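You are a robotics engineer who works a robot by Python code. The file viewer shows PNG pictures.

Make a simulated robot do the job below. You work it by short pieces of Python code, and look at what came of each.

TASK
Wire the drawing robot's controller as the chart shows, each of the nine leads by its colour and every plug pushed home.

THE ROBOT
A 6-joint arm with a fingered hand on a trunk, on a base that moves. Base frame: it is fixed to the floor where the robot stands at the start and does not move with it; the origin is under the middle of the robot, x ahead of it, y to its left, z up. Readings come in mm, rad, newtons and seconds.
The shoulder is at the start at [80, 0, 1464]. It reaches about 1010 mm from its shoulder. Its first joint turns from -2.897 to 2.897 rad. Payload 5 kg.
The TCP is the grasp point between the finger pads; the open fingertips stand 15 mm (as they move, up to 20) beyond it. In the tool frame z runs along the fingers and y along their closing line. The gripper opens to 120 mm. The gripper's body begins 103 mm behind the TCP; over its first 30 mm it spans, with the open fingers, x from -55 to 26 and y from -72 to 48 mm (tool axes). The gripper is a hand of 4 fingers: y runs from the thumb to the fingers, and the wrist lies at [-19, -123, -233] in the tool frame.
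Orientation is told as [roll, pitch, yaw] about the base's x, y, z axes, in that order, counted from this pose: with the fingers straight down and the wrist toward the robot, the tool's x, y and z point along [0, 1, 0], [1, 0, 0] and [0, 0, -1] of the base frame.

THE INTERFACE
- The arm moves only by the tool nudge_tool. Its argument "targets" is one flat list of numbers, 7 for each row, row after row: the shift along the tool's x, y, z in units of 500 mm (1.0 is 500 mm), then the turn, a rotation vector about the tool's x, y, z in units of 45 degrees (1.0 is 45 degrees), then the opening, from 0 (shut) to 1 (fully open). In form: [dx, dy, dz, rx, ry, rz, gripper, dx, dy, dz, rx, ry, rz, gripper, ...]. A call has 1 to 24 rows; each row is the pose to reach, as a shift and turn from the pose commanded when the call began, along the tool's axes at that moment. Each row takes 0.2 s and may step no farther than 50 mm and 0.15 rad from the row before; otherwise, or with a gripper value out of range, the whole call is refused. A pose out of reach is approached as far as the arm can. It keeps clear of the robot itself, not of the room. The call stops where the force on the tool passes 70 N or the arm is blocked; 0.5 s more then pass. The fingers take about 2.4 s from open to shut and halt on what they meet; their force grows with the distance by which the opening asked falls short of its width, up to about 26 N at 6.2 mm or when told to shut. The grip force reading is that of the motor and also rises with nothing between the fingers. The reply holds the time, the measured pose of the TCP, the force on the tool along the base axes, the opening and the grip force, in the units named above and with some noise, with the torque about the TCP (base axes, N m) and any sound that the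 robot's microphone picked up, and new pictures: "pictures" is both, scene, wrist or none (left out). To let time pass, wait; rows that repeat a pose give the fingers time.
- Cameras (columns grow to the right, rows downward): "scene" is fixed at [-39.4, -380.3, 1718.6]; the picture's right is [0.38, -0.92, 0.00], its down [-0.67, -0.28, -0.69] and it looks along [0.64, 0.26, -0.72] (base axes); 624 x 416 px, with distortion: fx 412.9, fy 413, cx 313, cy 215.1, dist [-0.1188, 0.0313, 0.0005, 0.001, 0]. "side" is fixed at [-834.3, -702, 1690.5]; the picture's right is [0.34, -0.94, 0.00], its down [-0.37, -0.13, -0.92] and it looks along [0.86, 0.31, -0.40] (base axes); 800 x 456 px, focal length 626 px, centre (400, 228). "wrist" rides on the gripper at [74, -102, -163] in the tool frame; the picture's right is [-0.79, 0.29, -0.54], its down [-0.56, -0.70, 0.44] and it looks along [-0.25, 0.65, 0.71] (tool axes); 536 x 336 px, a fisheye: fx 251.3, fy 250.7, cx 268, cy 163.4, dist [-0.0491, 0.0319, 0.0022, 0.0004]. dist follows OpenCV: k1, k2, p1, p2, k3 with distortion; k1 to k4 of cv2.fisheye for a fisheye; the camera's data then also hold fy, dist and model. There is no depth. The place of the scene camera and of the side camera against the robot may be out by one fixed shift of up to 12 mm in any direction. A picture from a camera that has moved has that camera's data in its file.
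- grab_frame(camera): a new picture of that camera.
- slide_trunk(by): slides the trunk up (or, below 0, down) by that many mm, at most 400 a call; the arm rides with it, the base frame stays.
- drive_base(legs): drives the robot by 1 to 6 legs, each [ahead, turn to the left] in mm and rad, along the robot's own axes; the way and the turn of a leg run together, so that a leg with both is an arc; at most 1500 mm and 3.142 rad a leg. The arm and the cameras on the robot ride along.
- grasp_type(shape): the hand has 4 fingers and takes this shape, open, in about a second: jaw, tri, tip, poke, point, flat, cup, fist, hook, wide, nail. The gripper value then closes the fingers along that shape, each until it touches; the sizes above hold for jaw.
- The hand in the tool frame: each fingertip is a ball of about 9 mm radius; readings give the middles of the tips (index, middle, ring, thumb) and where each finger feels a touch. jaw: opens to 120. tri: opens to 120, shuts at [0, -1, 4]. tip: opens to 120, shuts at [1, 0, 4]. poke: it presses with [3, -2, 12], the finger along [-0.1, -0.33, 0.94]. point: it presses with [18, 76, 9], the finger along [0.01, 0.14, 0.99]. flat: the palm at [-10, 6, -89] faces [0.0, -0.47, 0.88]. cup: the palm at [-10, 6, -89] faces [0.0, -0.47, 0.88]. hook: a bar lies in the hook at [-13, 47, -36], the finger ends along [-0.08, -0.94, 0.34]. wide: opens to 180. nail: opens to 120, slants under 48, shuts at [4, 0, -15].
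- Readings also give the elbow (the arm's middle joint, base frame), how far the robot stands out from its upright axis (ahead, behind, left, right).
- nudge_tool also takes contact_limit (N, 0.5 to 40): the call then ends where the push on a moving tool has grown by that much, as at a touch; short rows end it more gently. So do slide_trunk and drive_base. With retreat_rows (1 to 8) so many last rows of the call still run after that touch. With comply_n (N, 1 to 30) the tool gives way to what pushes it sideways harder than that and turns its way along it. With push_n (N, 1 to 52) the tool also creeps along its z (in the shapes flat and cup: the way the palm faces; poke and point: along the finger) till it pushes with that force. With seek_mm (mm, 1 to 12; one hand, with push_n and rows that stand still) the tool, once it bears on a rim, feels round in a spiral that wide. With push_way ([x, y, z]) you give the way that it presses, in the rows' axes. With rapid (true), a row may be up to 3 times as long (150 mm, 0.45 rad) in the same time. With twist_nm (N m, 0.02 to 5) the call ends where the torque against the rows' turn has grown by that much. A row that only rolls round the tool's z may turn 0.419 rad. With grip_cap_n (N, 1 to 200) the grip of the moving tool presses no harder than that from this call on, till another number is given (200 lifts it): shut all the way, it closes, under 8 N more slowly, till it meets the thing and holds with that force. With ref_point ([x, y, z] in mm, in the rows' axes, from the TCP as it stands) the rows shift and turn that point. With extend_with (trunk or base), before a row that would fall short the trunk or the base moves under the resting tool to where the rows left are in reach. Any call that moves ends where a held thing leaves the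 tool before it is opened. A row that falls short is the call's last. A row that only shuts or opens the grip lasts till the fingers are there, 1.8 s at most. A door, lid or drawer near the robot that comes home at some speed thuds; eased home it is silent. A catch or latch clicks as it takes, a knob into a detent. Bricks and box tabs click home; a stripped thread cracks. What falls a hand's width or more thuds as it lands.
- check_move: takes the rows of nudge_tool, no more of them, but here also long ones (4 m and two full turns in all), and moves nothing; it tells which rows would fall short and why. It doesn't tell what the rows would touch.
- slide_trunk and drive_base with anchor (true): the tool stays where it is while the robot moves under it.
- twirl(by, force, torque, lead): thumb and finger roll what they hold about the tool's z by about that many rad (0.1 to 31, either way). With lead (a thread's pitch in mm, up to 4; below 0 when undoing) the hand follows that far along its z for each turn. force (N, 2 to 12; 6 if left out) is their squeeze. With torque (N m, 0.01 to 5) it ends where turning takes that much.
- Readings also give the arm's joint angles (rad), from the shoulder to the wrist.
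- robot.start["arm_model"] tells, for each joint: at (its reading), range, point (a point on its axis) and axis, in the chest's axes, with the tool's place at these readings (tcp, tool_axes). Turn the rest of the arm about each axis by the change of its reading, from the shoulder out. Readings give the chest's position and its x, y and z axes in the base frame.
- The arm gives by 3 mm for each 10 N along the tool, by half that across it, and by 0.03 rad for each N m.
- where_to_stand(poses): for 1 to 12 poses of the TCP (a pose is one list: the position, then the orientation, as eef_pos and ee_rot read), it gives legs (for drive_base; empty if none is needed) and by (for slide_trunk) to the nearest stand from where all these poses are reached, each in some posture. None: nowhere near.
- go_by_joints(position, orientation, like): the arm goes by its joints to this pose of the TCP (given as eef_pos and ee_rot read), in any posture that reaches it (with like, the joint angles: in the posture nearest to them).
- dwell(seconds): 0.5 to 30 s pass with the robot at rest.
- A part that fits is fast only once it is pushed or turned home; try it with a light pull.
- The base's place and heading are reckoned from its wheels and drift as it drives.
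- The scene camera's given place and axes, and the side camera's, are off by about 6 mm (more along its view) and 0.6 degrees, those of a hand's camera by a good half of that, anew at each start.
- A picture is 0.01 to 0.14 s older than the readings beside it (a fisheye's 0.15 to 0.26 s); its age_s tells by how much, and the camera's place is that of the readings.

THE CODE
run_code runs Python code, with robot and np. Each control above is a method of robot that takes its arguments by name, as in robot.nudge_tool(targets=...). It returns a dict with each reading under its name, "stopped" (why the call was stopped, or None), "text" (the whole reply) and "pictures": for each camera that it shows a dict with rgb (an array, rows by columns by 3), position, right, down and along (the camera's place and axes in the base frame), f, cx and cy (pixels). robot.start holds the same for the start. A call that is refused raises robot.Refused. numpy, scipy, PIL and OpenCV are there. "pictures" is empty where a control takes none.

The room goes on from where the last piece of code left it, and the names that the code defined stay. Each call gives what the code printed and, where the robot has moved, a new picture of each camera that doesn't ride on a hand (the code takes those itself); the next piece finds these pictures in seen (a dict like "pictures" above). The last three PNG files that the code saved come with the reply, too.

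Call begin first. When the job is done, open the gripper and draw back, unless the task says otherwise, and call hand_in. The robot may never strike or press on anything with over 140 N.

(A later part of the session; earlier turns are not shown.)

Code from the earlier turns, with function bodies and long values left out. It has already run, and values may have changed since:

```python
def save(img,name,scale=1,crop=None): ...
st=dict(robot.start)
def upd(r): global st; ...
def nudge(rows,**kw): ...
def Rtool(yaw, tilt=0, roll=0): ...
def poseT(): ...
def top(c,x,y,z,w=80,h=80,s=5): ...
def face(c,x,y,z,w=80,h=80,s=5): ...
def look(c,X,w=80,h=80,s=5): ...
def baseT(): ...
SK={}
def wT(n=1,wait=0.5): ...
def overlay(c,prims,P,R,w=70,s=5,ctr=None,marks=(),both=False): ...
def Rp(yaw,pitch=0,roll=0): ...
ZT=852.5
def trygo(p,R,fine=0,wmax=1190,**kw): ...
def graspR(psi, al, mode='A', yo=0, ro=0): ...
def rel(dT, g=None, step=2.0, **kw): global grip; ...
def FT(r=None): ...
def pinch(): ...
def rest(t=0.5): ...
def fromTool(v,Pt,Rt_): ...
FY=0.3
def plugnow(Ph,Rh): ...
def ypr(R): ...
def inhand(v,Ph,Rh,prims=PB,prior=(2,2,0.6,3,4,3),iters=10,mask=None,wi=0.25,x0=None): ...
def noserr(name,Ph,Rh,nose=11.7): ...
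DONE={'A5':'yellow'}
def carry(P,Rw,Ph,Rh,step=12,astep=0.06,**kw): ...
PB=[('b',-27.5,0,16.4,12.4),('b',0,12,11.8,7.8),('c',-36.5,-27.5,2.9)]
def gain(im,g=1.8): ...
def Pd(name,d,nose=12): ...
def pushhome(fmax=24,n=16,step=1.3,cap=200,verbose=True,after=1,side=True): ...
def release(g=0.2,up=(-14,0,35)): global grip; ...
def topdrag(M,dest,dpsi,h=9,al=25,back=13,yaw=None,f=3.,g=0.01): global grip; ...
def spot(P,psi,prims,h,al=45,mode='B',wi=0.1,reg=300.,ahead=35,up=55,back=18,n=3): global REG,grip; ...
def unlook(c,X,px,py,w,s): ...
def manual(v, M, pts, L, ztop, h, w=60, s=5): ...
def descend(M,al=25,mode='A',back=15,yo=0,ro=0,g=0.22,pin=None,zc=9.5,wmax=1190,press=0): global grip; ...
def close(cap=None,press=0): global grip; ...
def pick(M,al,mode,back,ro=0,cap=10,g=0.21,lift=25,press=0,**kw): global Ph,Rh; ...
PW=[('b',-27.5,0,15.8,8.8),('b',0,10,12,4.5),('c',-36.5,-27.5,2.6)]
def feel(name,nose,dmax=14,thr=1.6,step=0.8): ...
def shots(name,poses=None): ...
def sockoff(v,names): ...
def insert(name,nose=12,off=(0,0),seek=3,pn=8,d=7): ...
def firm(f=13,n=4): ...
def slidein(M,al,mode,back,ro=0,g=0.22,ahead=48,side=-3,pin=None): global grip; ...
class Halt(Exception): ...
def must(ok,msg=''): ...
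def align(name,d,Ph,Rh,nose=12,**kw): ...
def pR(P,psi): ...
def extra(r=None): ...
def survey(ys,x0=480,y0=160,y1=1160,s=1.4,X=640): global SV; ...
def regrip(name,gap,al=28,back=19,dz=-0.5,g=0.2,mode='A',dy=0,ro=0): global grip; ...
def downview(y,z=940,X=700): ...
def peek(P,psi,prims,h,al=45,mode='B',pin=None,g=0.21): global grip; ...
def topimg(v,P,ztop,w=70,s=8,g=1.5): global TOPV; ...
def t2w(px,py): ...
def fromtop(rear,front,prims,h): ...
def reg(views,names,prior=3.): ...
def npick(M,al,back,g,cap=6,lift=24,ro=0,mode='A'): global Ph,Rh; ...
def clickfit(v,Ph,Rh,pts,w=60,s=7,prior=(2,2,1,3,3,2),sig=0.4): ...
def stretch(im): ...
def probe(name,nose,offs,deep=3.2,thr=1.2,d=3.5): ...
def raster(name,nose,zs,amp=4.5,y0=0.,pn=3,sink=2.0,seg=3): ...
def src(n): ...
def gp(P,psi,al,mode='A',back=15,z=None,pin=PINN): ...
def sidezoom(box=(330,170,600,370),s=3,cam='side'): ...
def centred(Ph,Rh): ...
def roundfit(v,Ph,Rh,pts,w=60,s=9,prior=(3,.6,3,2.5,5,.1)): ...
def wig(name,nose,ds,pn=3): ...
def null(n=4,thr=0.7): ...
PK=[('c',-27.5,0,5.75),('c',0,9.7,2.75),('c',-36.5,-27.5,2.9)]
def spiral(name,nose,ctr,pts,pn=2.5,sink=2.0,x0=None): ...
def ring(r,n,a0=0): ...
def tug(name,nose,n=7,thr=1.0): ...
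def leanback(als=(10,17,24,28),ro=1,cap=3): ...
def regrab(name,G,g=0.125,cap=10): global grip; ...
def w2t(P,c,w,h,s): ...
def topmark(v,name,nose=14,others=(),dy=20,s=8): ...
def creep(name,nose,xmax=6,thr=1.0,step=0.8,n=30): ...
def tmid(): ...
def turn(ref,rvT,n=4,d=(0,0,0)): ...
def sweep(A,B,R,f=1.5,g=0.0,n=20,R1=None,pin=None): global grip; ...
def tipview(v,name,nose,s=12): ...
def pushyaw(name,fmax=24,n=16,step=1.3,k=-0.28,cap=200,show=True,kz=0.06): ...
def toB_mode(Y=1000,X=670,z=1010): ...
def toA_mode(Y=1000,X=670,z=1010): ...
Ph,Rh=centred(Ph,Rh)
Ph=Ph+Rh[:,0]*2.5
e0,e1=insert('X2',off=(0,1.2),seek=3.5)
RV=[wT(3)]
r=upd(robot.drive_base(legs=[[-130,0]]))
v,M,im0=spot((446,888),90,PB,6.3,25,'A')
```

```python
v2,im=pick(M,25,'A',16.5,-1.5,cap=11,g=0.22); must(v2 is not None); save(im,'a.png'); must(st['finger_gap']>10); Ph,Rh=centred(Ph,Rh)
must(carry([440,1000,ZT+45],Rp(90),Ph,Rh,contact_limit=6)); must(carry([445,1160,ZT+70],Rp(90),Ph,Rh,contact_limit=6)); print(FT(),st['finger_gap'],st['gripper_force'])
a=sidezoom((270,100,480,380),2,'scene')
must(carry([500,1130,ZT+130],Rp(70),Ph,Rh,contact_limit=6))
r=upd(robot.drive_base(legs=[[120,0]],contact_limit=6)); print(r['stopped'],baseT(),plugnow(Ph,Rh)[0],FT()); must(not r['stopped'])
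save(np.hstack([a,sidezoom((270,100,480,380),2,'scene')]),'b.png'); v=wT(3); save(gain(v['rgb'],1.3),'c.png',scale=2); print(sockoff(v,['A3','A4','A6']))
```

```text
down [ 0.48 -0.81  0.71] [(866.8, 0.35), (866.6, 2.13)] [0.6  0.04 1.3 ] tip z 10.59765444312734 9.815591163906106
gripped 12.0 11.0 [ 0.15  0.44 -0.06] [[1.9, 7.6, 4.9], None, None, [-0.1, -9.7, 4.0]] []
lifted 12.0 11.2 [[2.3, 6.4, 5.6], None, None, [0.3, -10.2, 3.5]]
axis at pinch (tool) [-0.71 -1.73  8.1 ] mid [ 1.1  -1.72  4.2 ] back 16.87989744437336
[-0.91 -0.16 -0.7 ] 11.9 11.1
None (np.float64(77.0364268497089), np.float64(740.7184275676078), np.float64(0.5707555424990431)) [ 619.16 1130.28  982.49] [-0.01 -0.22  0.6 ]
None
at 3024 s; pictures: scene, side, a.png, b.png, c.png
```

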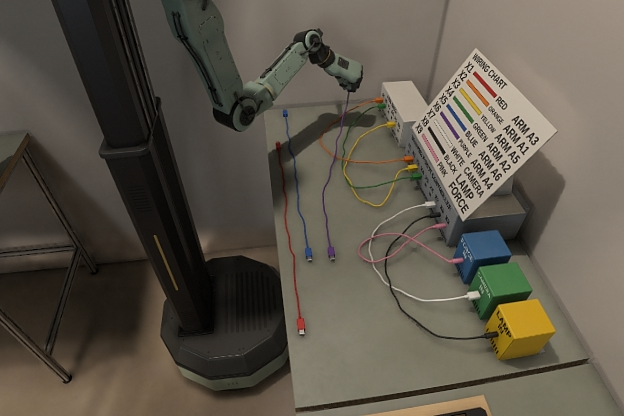

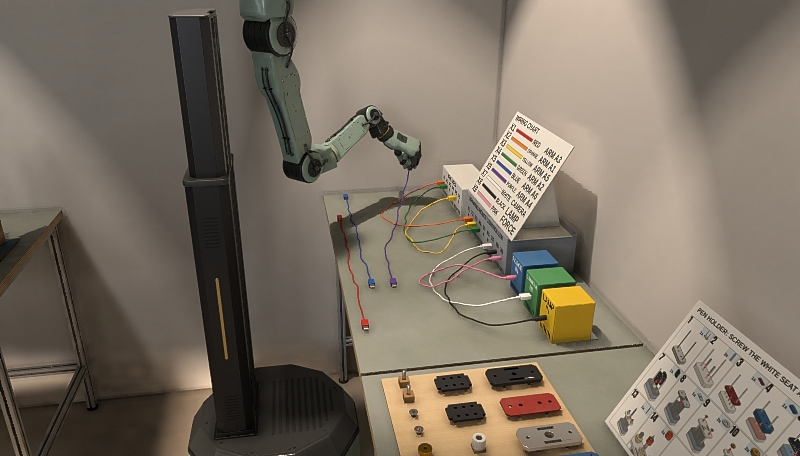

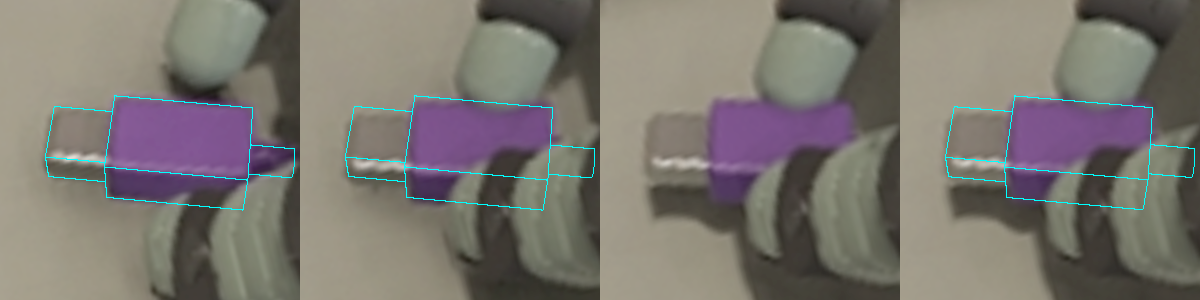

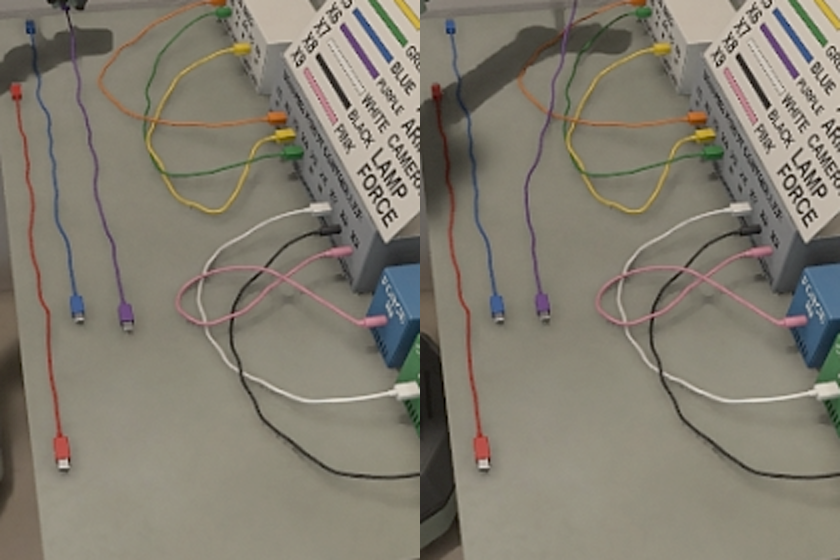

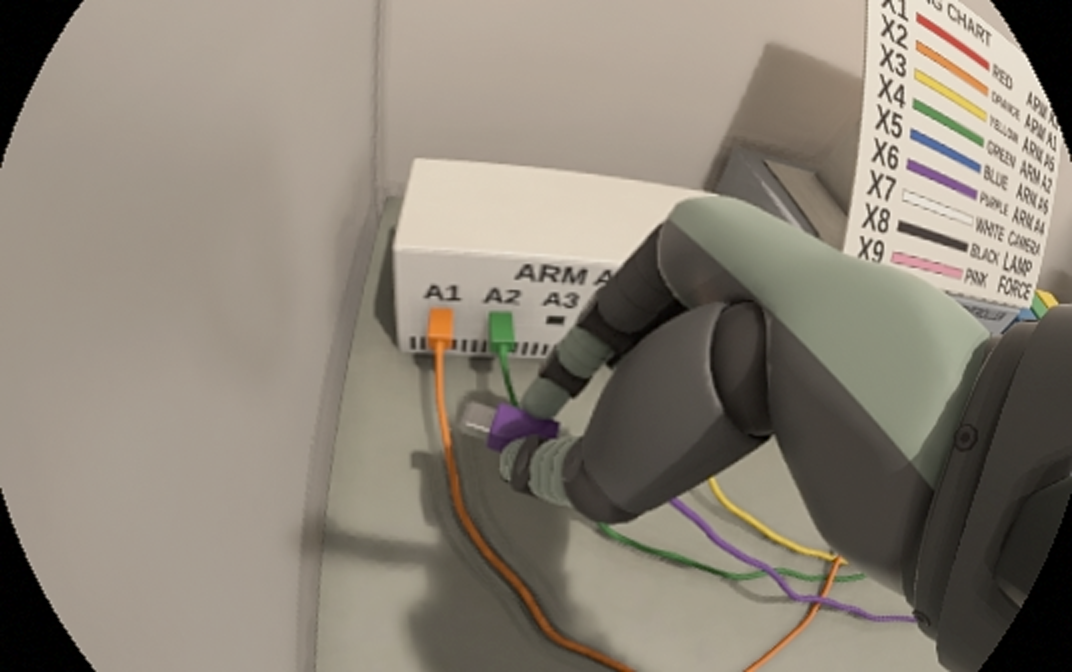

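```python
must(carry([590,1050,ZT+100],Rp(35),Ph,Rh,contact_limit=6))
r=upd(robot.drive_base(legs=[[60,0]],contact_limit=6)); print(r['stopped'],baseT(),plugnow(Ph,Rh)[0],FT()); must(not r['stopped'])
RV=[wT(3)]
must(carry([660,1020,ZT+70],Rp(10),Ph,Rh,contact_limit=6)); RV.append(wT(3))
must(carry(Pd('A4',50)+[0,0,4],Rp(FY),Ph,Rh,contact_limit=6)); RV.append(wT(4))
for vv in RV: print(sockoff(vv,['A3','A4','A6']))
d=reg(RV,['A3','A4','A6']); v=RV[-1]
x,sd,rms,Mi,(Ph2,Rh2)=inhand(v,Ph,Rh,prims=PB); print(x,sd,rms)
save(gain(overlay(v,*Mi,w=60,s=8,both=True),1.4),'a.png'); save(gain(v['rgb'],1.3),'b.png',scale=2); print(st['finger_gap'],st['gripper_force'])
```

```text
None (np.float64(136.64493753683598), np.float64(741.4433093942883), np.float64(0.9145302195775358)) [ 651.64 1050.53  952.6 ] [-0.47  0.39  0.2 ]
  A4 [ 0.    1.69 -2.46]
  A6 [ 0.    2.18 -1.29]
[ 0.    1.93 -1.88]
None
None
reg ['A4', 'A6'] [-0.04  1.86 -1.87] sd [1.   0.72 1.25] res 0.24252841528840463
[ 1.09 -1.46 -0.12  1.14 -0.02 -1.08] [0.25 0.42 0.56 1.52 2.45 2.61] [7.8]
11.9 11.3
at 3036 s; pictures: scene, side, a.png, b.png
```

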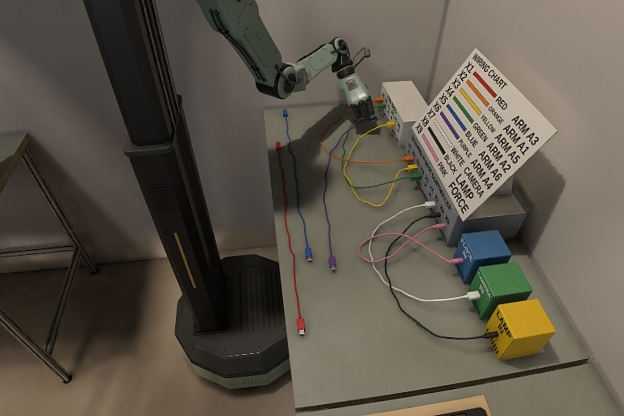

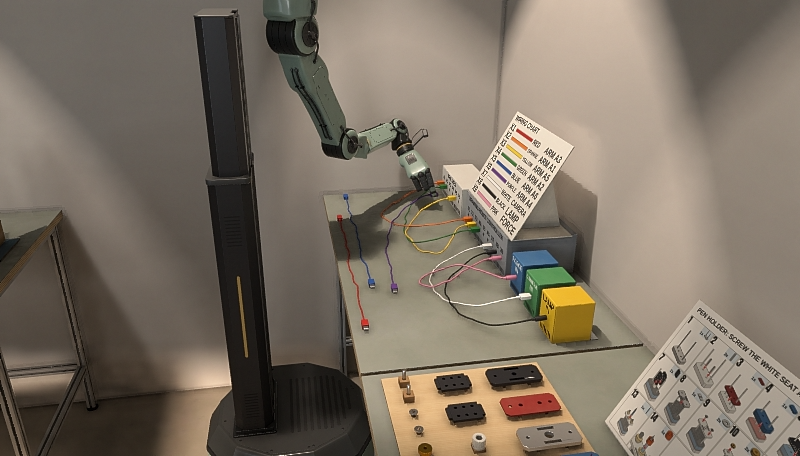

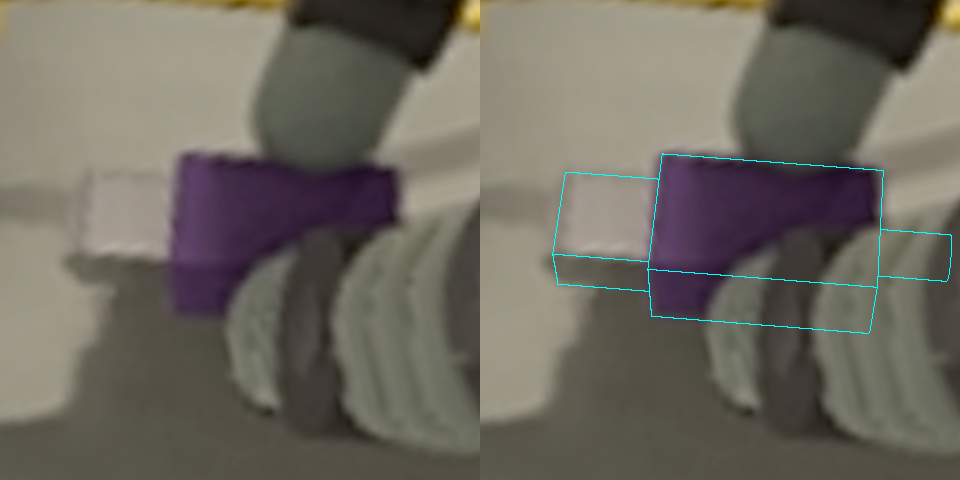

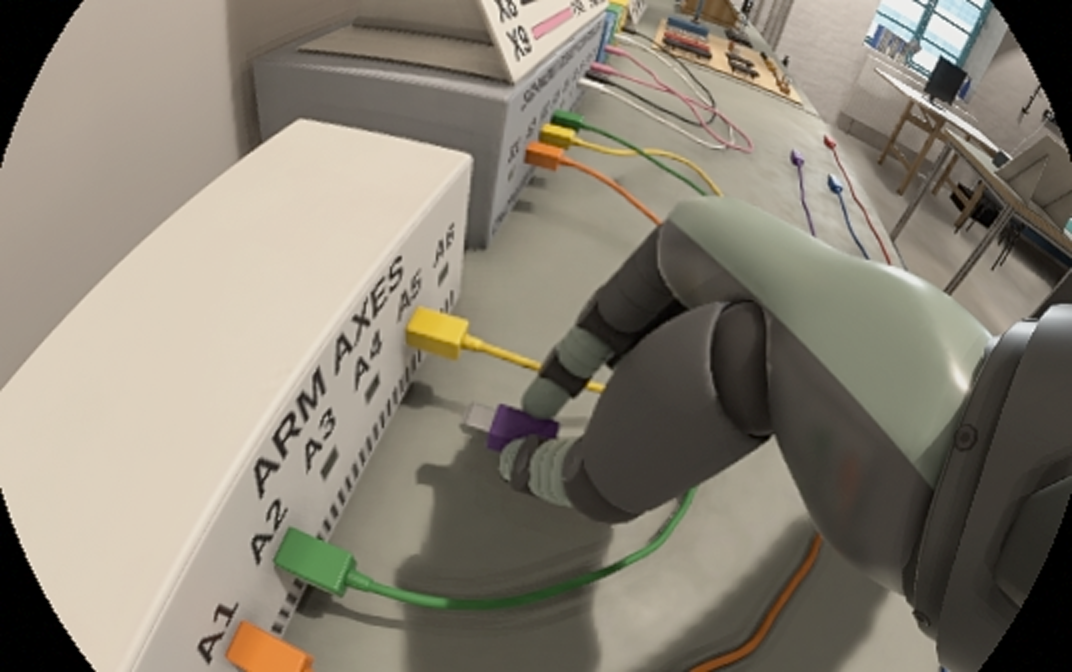

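```python
Ph,Rh=Ph2,Rh2
for k in SK: SK[k]=SK[k]+np.array([-1.2,1.9,0])
must(carry(Pd('A4',22),Rp(FY),Ph,Rh,contact_limit=4)); v=wT(4)
save(gain(np.hstack([overlay(v,PB[:1],SK[k]+[0,0,0.5],Rp(FY),w=50,s=8) for k in ('A5','A2')]+[overlay(v,PB,*fromTool(v,Ph,Rh),w=50,s=8)]),1.4),'a.png'); print(FT())
```

```text
[ 0.08 -0.35 -0.58]
at 3037 s; pictures: scene, side, a.png
```

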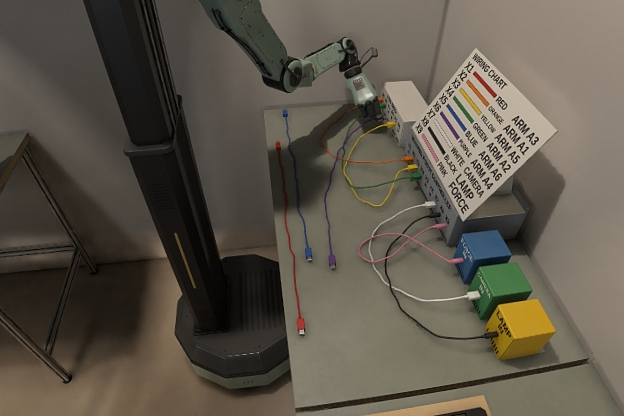

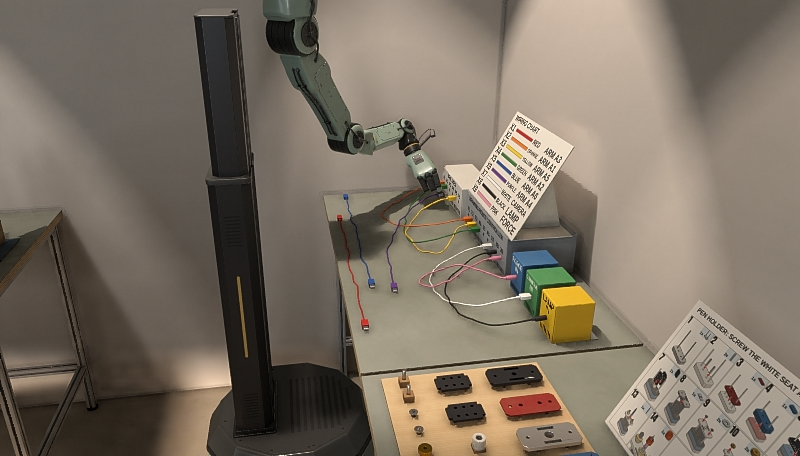

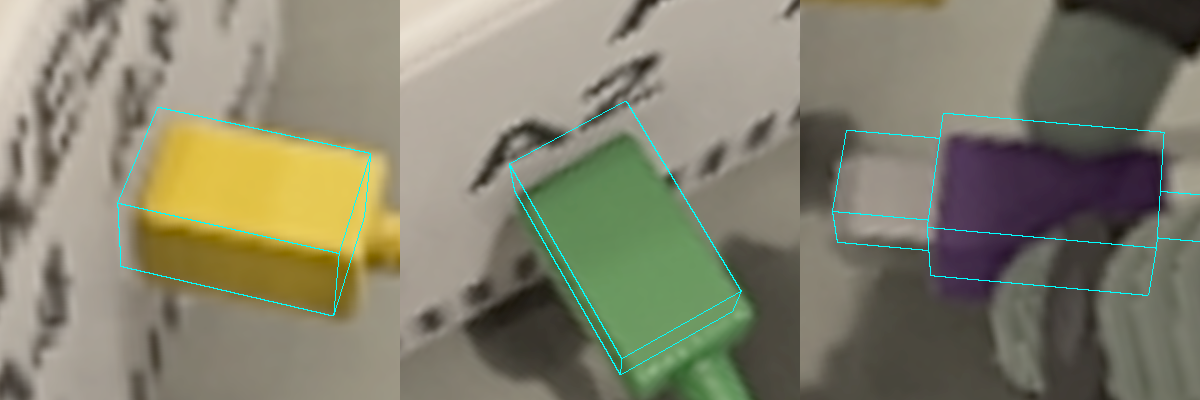

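```python
for k in SK: SK[k]=SK[k]+np.array([-2.7,1.0,0])
x,sd,rms,Mi,(Ph,Rh)=inhand(v,Ph,Rh,prims=PB,x0=[0,3,0,0,0,0],prior=(2,3,0.6,2,3,2)); print(x,rms); centred(Ph,Rh)
save(gain(overlay(v,*Mi,w=50,s=8),1.4),'b.png')
e0,e1=insert('A4',off=(0,0.8),seek=3.5); print(st.get('touch'))
ok=False
if e1[0]-e0[0]>2.5 or e0[0]>3.5:
    ok=pushhome(fmax=22,n=18); print(ok,noserr('A4',Ph,Rh,12),st.get('touch'))
v=wT(3); save(gain(top(v,745,SK['A4'][1],901,120,60,7),1.5),'a.png')
```

```text
[-1.14  3.19 -0.12  0.32  0.24 -0.07] [8.7]
axis at pinch (tool) [-0.32 -3.38  8.56] mid [ 1.62 -1.43  4.45] back 16.219868852363966
aligned [-6.4   0.8   1.61]
touch True [-0.61 -1.    3.11] [ 0.23  0.53 -0.34]
['the tool went since the first touch: [5.3, -2.5, 1.4]', 'stopped in row 6: it sank and bears again, or is held from two sides; the commanded pose is now the measured one']
after seek [8.33 1.13 3.51] [-3.96  0.26 -1.78] 12.9 11.0
[[1.6, 8.8, 5.6], None, None, [-0.1, -8.9, 4.2]]
[ 0.31 -0.07  0.1 ] [-6.11 -0.18 -0.94] 10.9 25.8 []
[ 1.16  0.6  -1.2 ] [-8.5  -0.32  0.74] 10.9 25.8 []
[ 1.31  0.86 -1.1 ] [-11.81  -1.73   0.78] 10.6 26.1 []
[ 1.5   0.39 -1.1 ] [-12.25  -0.3    0.95] 10.6 25.7 []
[ 1.12 -0.07 -1.1 ] [-14.86  -0.7   -0.68] 10.6 26.3 []
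[ 1.3   0.05 -1.2 ] [-17.13  -1.33   0.66] 10.6 26.0 []
[ 4.19 -0.36 -0.5 ] [-16.45  -2.46   0.77] 11.3 26.1 []
[ 4.45 -0.51 -0.5 ] [-16.43  -1.1    1.87] 11.4 26.3 []
[ 5.68 -0.19  0.  ] [-16.6   -0.3    0.67] 11.0 25.9 []
[ 6.43 -0.29  0.6 ] [-17.54  -0.16   2.16] 10.5 25.8 []
[ 7.45 -0.53  1.2 ] [-17.18  -0.74   2.88] 10.5 26.2 []
[11.65 -0.67  3.4 ] [-12.28   0.4    6.16] 8.0 26.2 []
[11.75 -0.5   3.4 ] [-14.89  -1.3    4.92] 7.9 26.8 []
[11.89 -0.46  3.5 ] [-17.73  -0.53   2.96] 7.8 25.5 []
[11.98 -0.51  3.5 ] [-19.41  -1.13   5.31] 7.8 26.0 []
[12.2  -0.53  3.6 ] [-23.49  -0.01   4.31] 7.8 26.4 []
False [20.41  0.6   6.43] [[3.2, 6.8, 11.9], None, None, [-7.4, -8.0, 10.4]]
at 3085 s; pictures: scene, side, b.png, a.png
```

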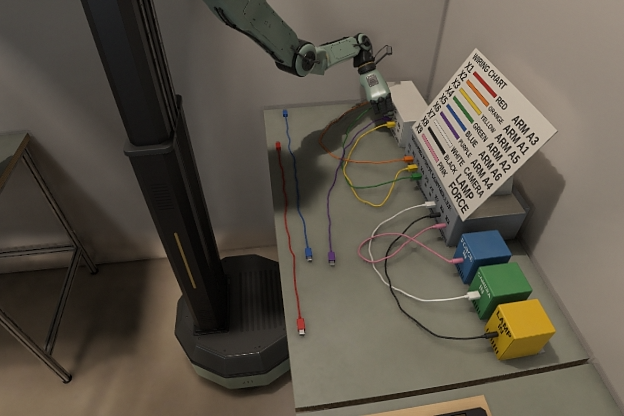

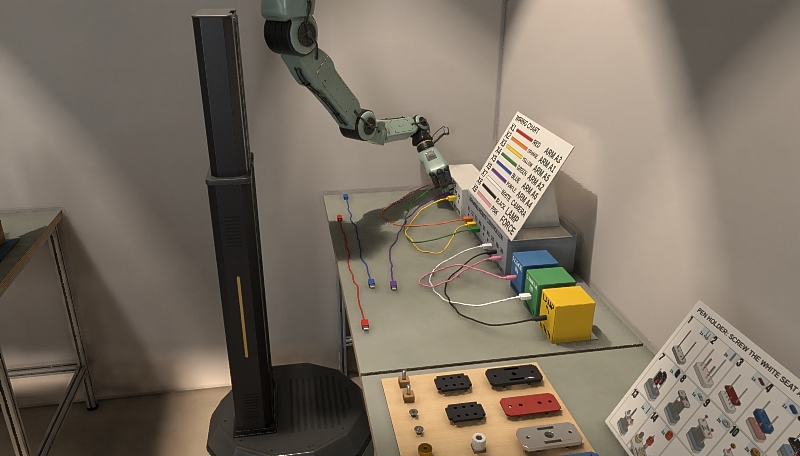

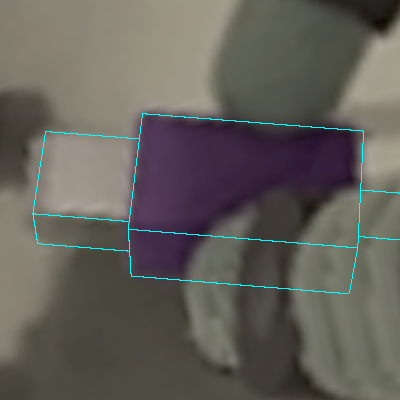

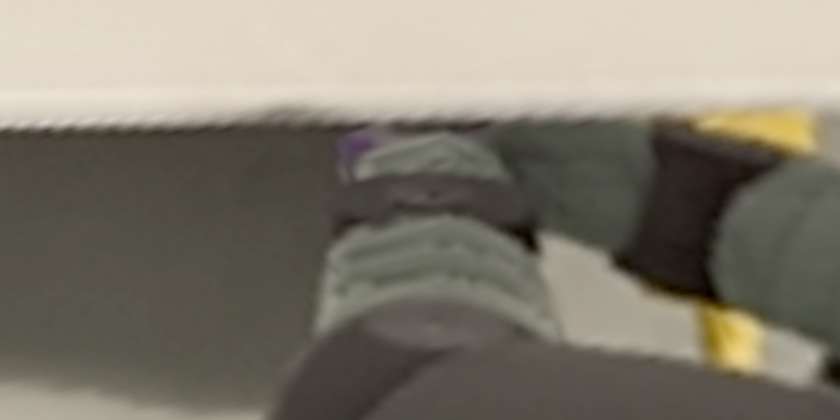

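```python
for i in range(8):
    if FT()[0]>-5: break
    rel([-1.5,0,0],step=1); rest()
print(FT()); grip=0.19; nudge([[0]*6+[grip]]*2); rest(); print(FT(),st.get('touch')); rel([-6,0,6],step=2); rel([-30,0,25],step=5,contact_limit=6)
v=wT(4); save(gain(top(v,742,SK['A4'][1]-10,903,120,70,7),1.5),'a.png'); save(gain(np.hstack([overlay(v,PB,SK[k]+[0,0,0.5],Rp(FY),w=60,s=8) for k in ('A4','A5')]),1.4),'b.png')
```

```text
[-3.45  0.64  0.43]
[-1.    0.47 -0.38] [None, None, None, [8.9, -22.7, 6.6]]
at 3098 s; pictures: scene, side, a.png, b.png
```

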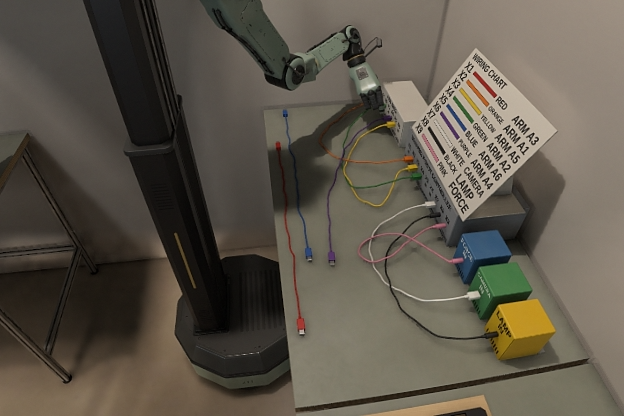

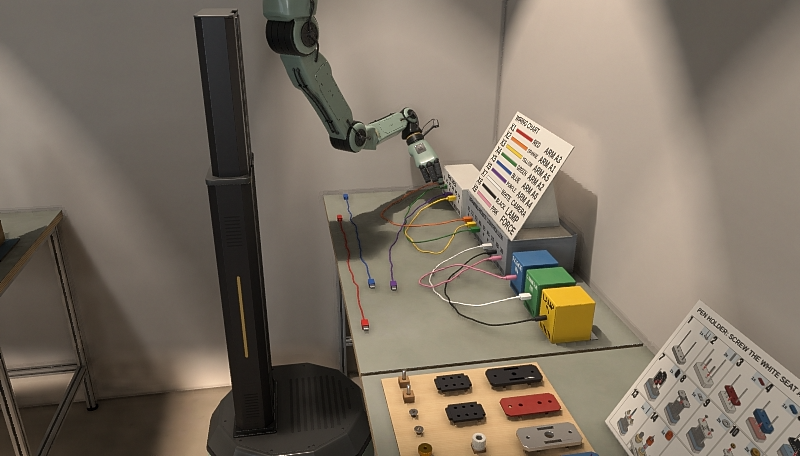

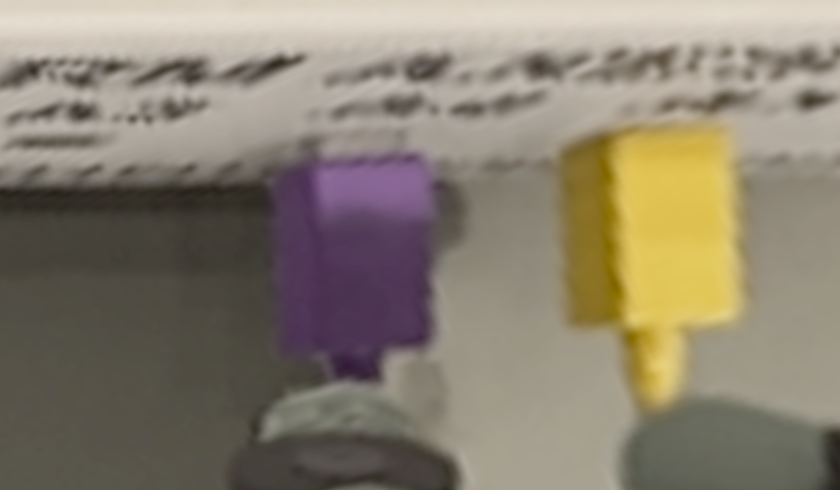

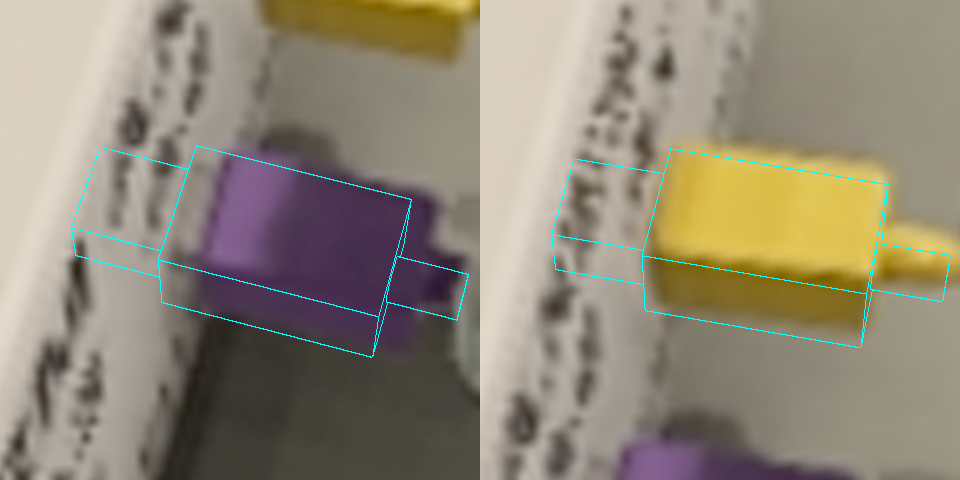

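```python
regrip('A4',3.7,al=28,back=18,dz=-0.8,g=0.21,dy=-1.3,ro=-1.5); print(null())
print(pushyaw('A4',fmax=26,n=16,k=-0.12,cap=200,kz=0.0)); print(pinch()-SK['A4'],st.get('touch'))
```

```text
at [-0.1   0.14 -0.02] [1.15 4.54 3.3 ]
gripped 13.0 10.6 [-0.1   0.79 -0.25] [[0.9, 8.4, 3.9], None, None, [0.8, -8.3, 3.7]]
[-0.13  0.16 -0.17]
[0.24 0.2  0.  ] [-1.96 -1.27  0.38] -0.1 11.4 []
[ 0.33 -0.01 -0.43] [-4.46 -0.39 -0.07] -0.2 11.4 []
[-1.17 -0.19 -0.34] [-7.68 -1.75  0.08] -0.5 11.3 []
[-0.9  -0.15 -0.54] [-8.73 -0.83  0.02] -0.9 11.3 []
[-0.27  0.75 -1.45] [-10.97  -0.92   0.9 ] -1.0 11.3 []
[ 0.45  0.94 -1.53] [-12.07  -0.45   1.08] -1.3 11.3 []
[ 0.69  0.56 -2.83] [-14.79   0.48   0.65] -1.5 11.3 []
[ 2.51  0.31 -2.23] [-15.38   1.93   1.21] -1.8 11.3 []
[ 3.67 -0.03 -0.27] [-15.82   1.44   1.36] -1.8 11.3 ['heard: snap']
[ 2.23  0.88 -0.38] [-16.05   2.09   1.16] -1.9 11.3 []
True
[-19.65  -0.86  -0.52] [[1.4, 9.1, 4.2], None, None, [-2.2, -7.7, 2.5]]
at 3125 s; pictures: scene, side, a.png
```

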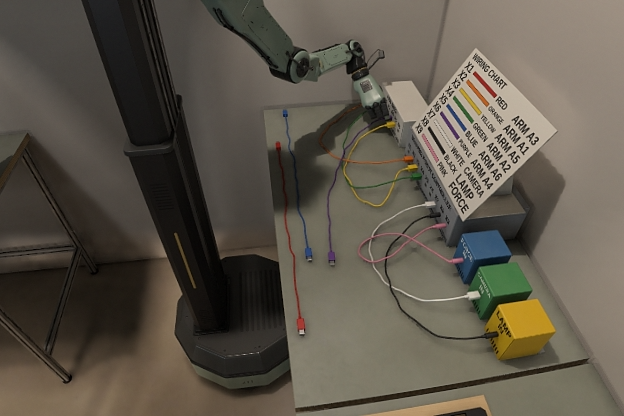

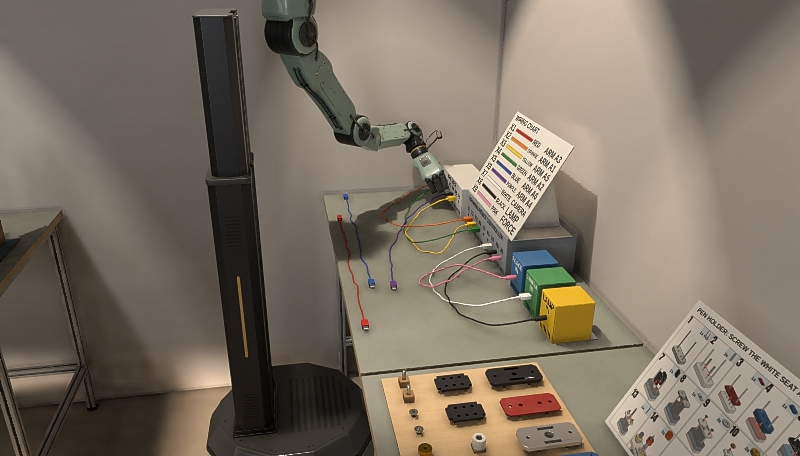

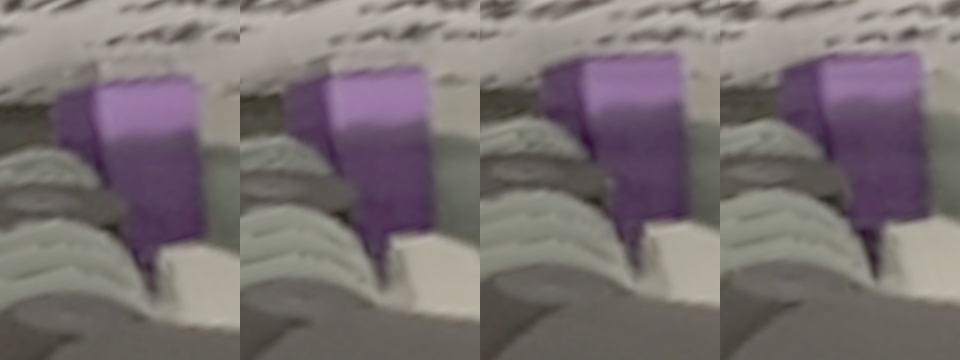

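```python
firm(18,n=2); release(g=0.17,up=(-25,3,35)); DONE['A4']='purple'
v=wT(4); save(gain(top(v,742,SK['A4'][1]-10,903,120,70,7),1.5),'a.png')
rel([-30,-20,45],step=8)
must(trygo([660,850,1010.],Rtool(-20,10))); must(trygo([660,650,1010.],Rtool(0,-15)))
r=upd(robot.drive_base(legs=[[-150,0]])); print(r['stopped'],baseT(),poseT()[0])
must(trygo([450,490,970.],graspR(-90,45,'B')))
v=wT(3); save(gain(top(v,440,460,ZT+6,240,200,3),1.3),'b.png')
```

```text
firm [-17.46   2.59   1.44] []
release at [-11.81   1.13   1.44]
None (np.float64(-13.340848893528989), np.float64(744.4222133647008), np.float64(0.9145302195775358)) [ 506.68  651.23 1013.7 ]
at 3146 s; pictures: scene, side, a.png, b.png
```

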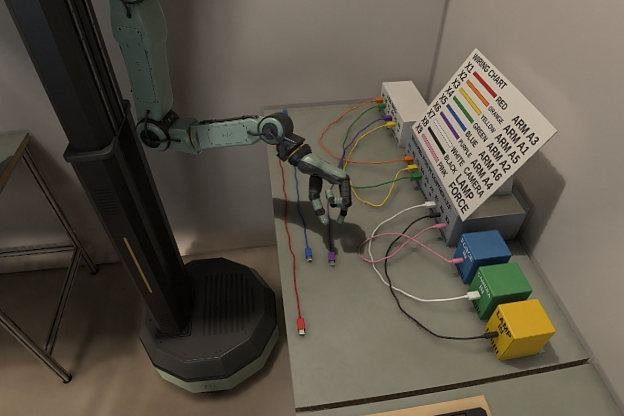

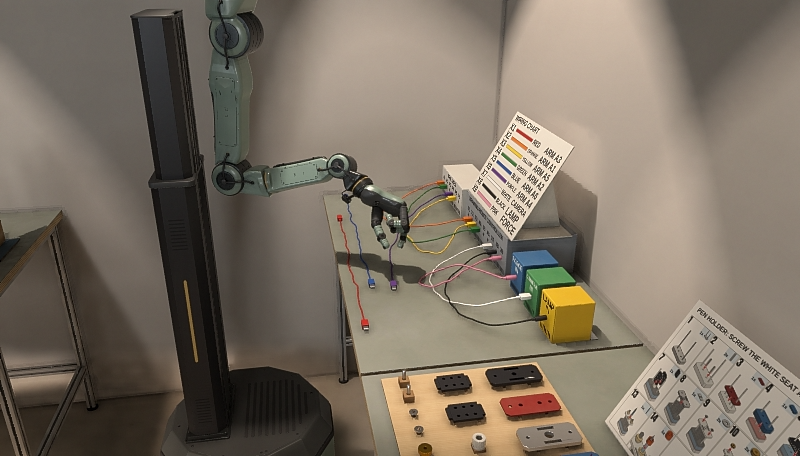

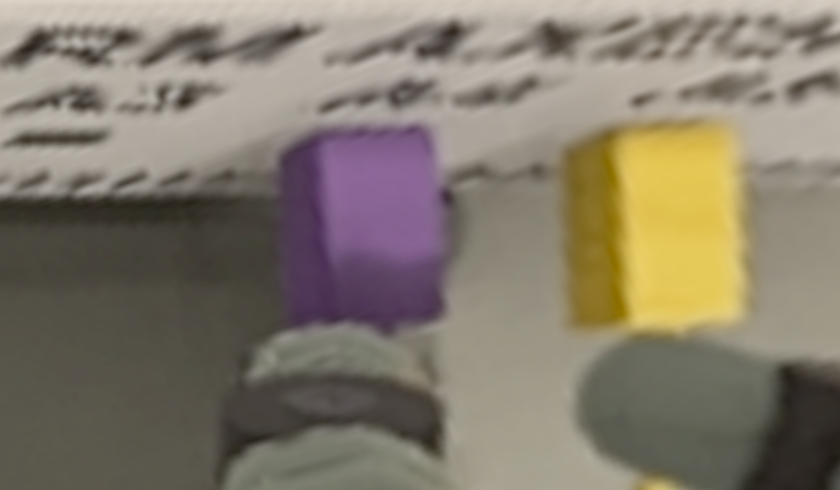

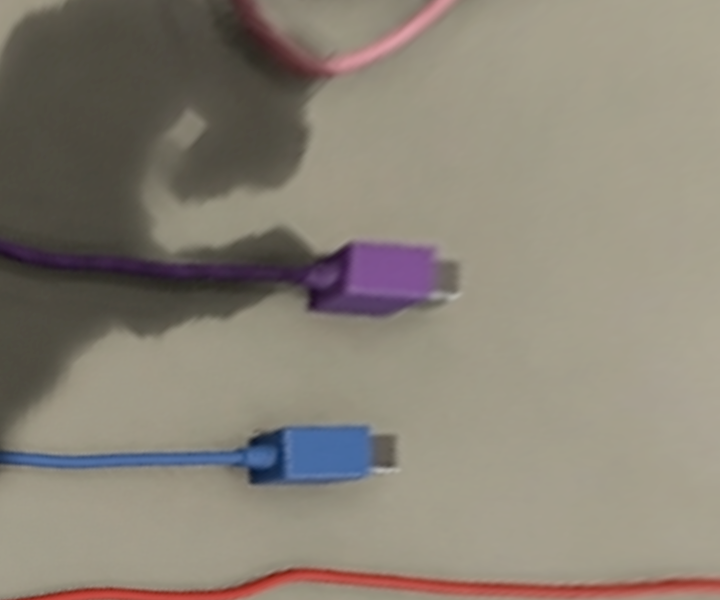

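```python
v,M,im0=spot((446,442),-93,PB,6.3,45,'B'); must(v is not None); save(im0,'b.png')
must(np.hypot(M[1][0]-446,M[1][1]-442)<9 and abs(ypr(M[2])[0]+93)<6,'fit')
v2,im=pick(M,45,'B',17.5,3,cap=11,g=0.22); must(v2 is not None); save(im,'a.png'); must(st['finger_gap']>10); Ph,Rh=centred(Ph,Rh)
must(carry([460,480,ZT+100],Rp(-75),Ph,Rh,contact_limit=6))
r=upd(robot.drive_base(legs=[[130,0]],contact_limit=6)); print(r['stopped'],baseT(),plugnow(Ph,Rh)[0]); must(not r['stopped'])
must(carry([650,560,ZT+100],Rp(-35),Ph,Rh,contact_limit=6))
must(carry([680,620,ZT+75],Rp(-5),Ph,Rh,contact_limit=6))
must(carry(Pd('X6',35)+[0,0,5],Rp(FY),Ph,Rh,contact_limit=6)); v=wT(4); print(st['finger_gap'],st['gripper_force'],sockoff(v,['X5','X6']))
save(gain(np.hstack([overlay(v,PW[:1],SK['X7']+[0,0,0.5],Rp(FY),w=50,s=7),overlay(v,PK[:1],SK['X8']+[0,0,0.5],Rp(FY),w=50,s=7),face(v,*SK['X5'],50,50,7),overlay(v,PB,*fromTool(v,Ph,Rh),w=50,s=7)]),1.5),'c.png')
```

```text
spot [445.21 443.8  -93.29] [10.9]
down [-0.76 -0.38  0.11] [(865.9, 1.49), (864.6, 2.93)] [0.46 0.11 2.62] tip z 10.41891942496386 8.791191885629587
gripped 12.9 10.9 [-0.1  -0.22 -0.1 ] [[2.1, 7.1, 5.4], None, None, [0.2, -9.3, 3.7]] []
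lifted 12.9 11.3 [[2.1, 7.2, 4.3], None, None, [0.2, -9.6, 3.3]]
axis at pinch (tool) [ 2.95 -0.42  5.95] mid [ 0.83 -1.2   3.85] back 17.437286590102822
NO [455.81 499.15 958.84] would fall short: row 6 (row 6: the arm would meet the robot's body; short by 11.0 mm and 0.035 rad; the last pose is in reach with the trunk moved by -50.0 mm; with extend_with the robot looks for a place from which the rows are in reach)
Traceback (most recent call last):
  File "code230", line 4, in <module>
    must(carry([460,480,ZT+100],Rp(-75),Ph,Rh,contact_limit=6))
    ~~~~^^^^^^^^^^^^^^^^^^^^^^^^^^^^^^^^^^^^^^^^^^^^^^^^^^^^^^^
  File "code84", line 5, in must
    if not ok: raise Halt('move failed '+msg+' '+str(st['stopped']))
               ^^^^^^^^^^^^^^^^^^^^^^^^^^^^^^^^^^^^^^^^^^^^^^^^^^^^^
Halt: move failed  None
at 3172 s; pictures: scene, side, b.png, a.png
```

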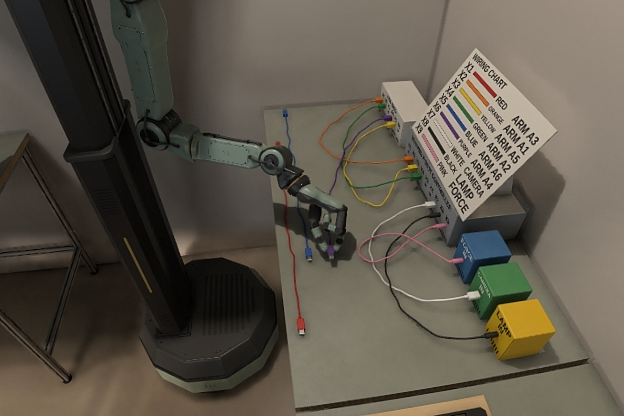

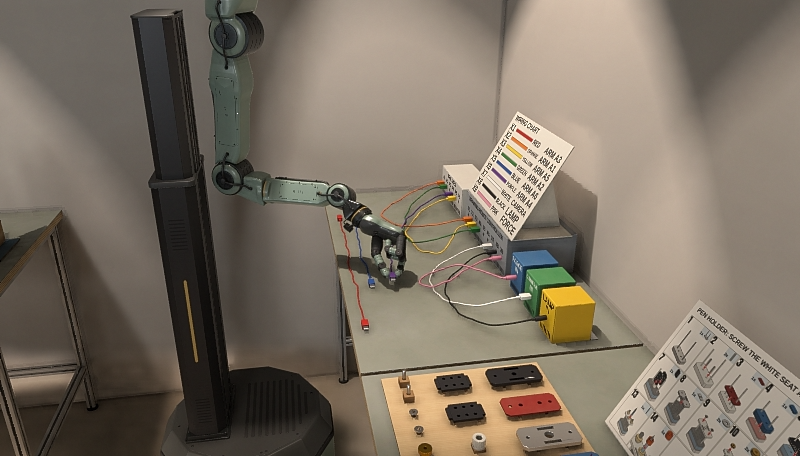

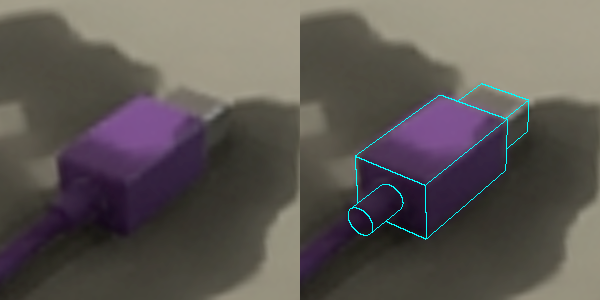

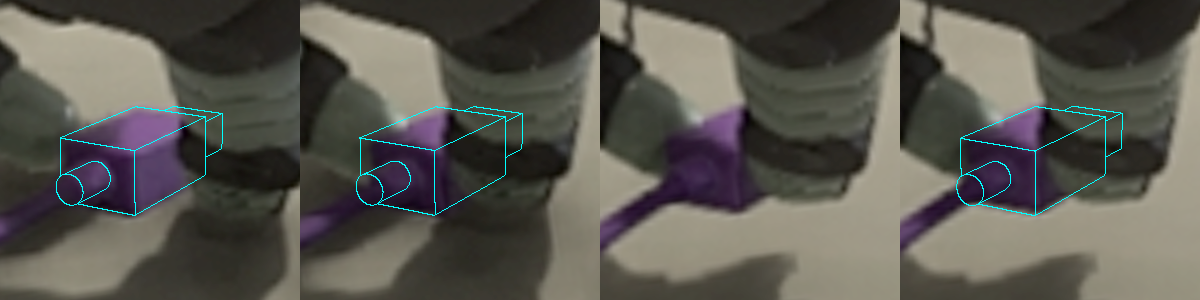

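```python
must(carry([500,470,ZT+100],Rp(-85),Ph,Rh,contact_limit=6))
must(carry([570,510,ZT+110],Rp(-60),Ph,Rh,contact_limit=6))
r=upd(robot.drive_base(legs=[[90,0]],contact_limit=6)); print(r['stopped'],baseT(),plugnow(Ph,Rh)[0]); must(not r['stopped'])
must(carry([670,580,ZT+100],Rp(-25),Ph,Rh,contact_limit=6))
must(carry([685,620,ZT+75],Rp(-3),Ph,Rh,contact_limit=6))
must(carry(Pd('X6',35)+[0,0,5],Rp(FY),Ph,Rh,contact_limit=6)); v=wT(4); print(st['finger_gap'],st['gripper_force'],sockoff(v,['X5','X6']))
save(gain(np.hstack([overlay(v,PW[:1],SK['X7']+[0,0,0.5],Rp(FY),w=50,s=7),overlay(v,PK[:1],SK['X8']+[0,0,0.5],Rp(FY),w=50,s=7),face(v,*SK['X5'],50,50,7),overlay(v,PB,*fromTool(v,Ph,Rh),w=50,s=7)]),1.5),'c.png'); save(gain(v['rgb'],1.3),'b.png',scale=2)
```

```text
None (np.float64(73.47624053239755), np.float64(744.5361590125931), np.float64(0.7426428810383001)) [662.34 513.72 965.44]
12.9 11.3 None
at 3189 s; pictures: scene, side, c.png, b.png
```

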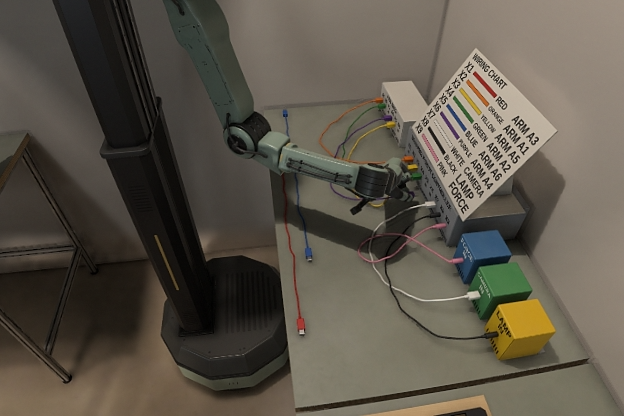

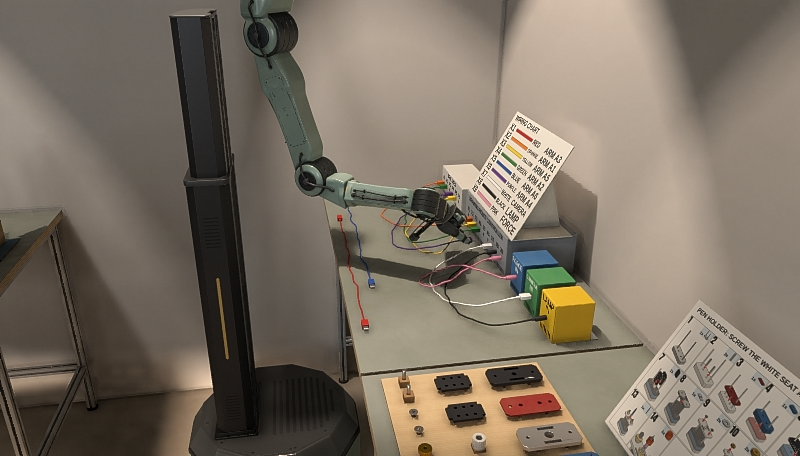

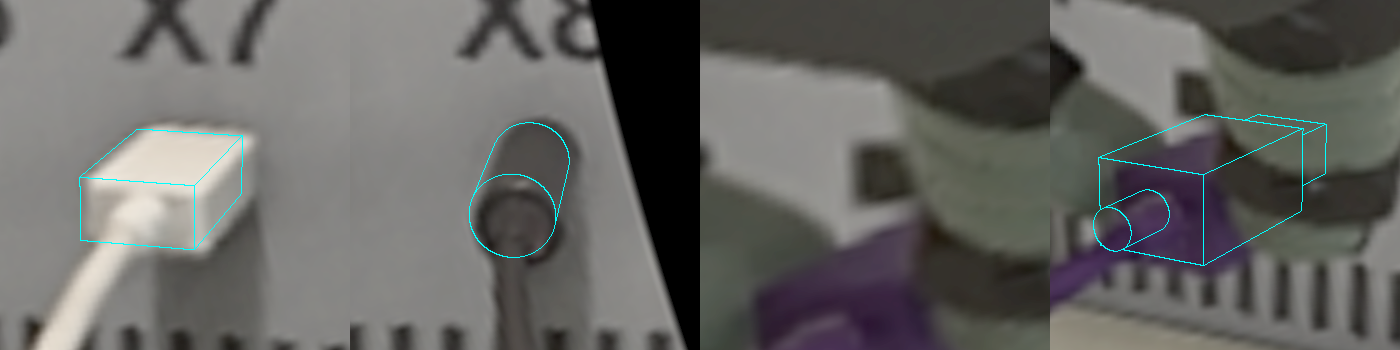

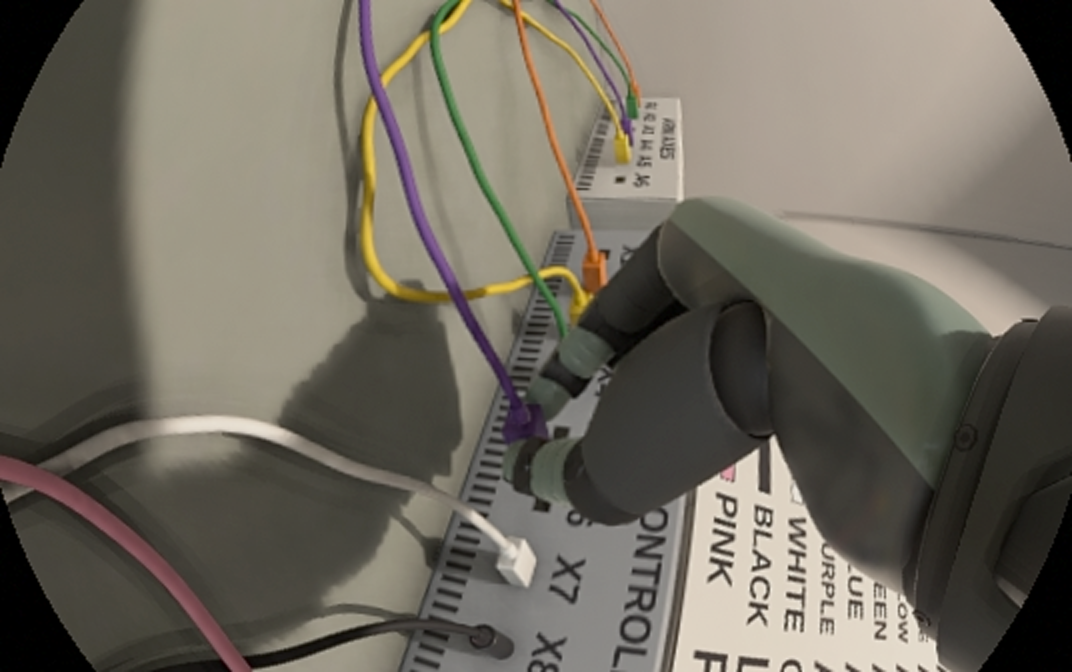

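```python
for k in SK: SK[k]=SK[k]+np.array([2.0,-0.7,0])
Ph=Ph+Rh[:,0]*1.5
must(carry(Pd('X6',22),Rp(FY),Ph,Rh,contact_limit=4))
e0,e1=insert('X6',off=(0.3,1.5),seek=3.5); print(st.get('touch'))
ok=False
if e1[0]-e0[0]>2.5 or e0[0]>3.5:
    ok=pushhome(fmax=24,n=14); print(ok,noserr('X6',Ph,Rh,12),st.get('touch'))
v=wT(3); save(gain(look(v,SK['X6']-[15,15,0],90,70,8),1.5),'a.png')
```

```text
aligned [-6.1   1.17  2.05]
touch False [6.32 1.96 2.05] [-3.1   0.58  0.33]
['the tool went since the first touch: [3.0, -1.1, 0.5]']
after seek [13.18  2.38  2.39] [-7.51  0.03 -0.51] 12.8 11.5
[[2.6, 6.9, 4.5], None, None, [0.6, -10.4, 3.6]]
[ 0.4 -0.7  0.5] [-10.98   0.01  -0.12] 11.4 26.3 []
[ 0.54 -0.66  0.7 ] [-11.11  -0.18  -1.36] 11.4 26.0 []
[ 0.9  -0.64  0.8 ] [-13.44  -0.66  -1.44] 11.8 26.6 []
[0.37 0.24 0.7 ] [-15.54  -0.01  -0.4 ] 11.8 26.3 []
[0.91 0.16 0.8 ] [-16.93  -0.09   0.53] 11.7 25.8 []
[ 0.98 -0.11 -0.1 ] [-19.31  -0.05   0.5 ] 11.7 26.2 []
[ 1.34 -0.09 -0.1 ] [-21.42  -0.01   1.15] 11.8 26.4 []
[1.61 0.57 0.  ] [-22.81  -0.39   1.32] 11.7 25.8 []
[2.24 0.66 0.1 ] [-24.67  -0.66   1.5 ] 12.4 25.8 []
False [15.55  2.78  2.26] [[2.0, 6.5, 4.1], None, None, [1.3, -9.6, 2.9]]
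at 3228 s; pictures: scene, side, a.png
```

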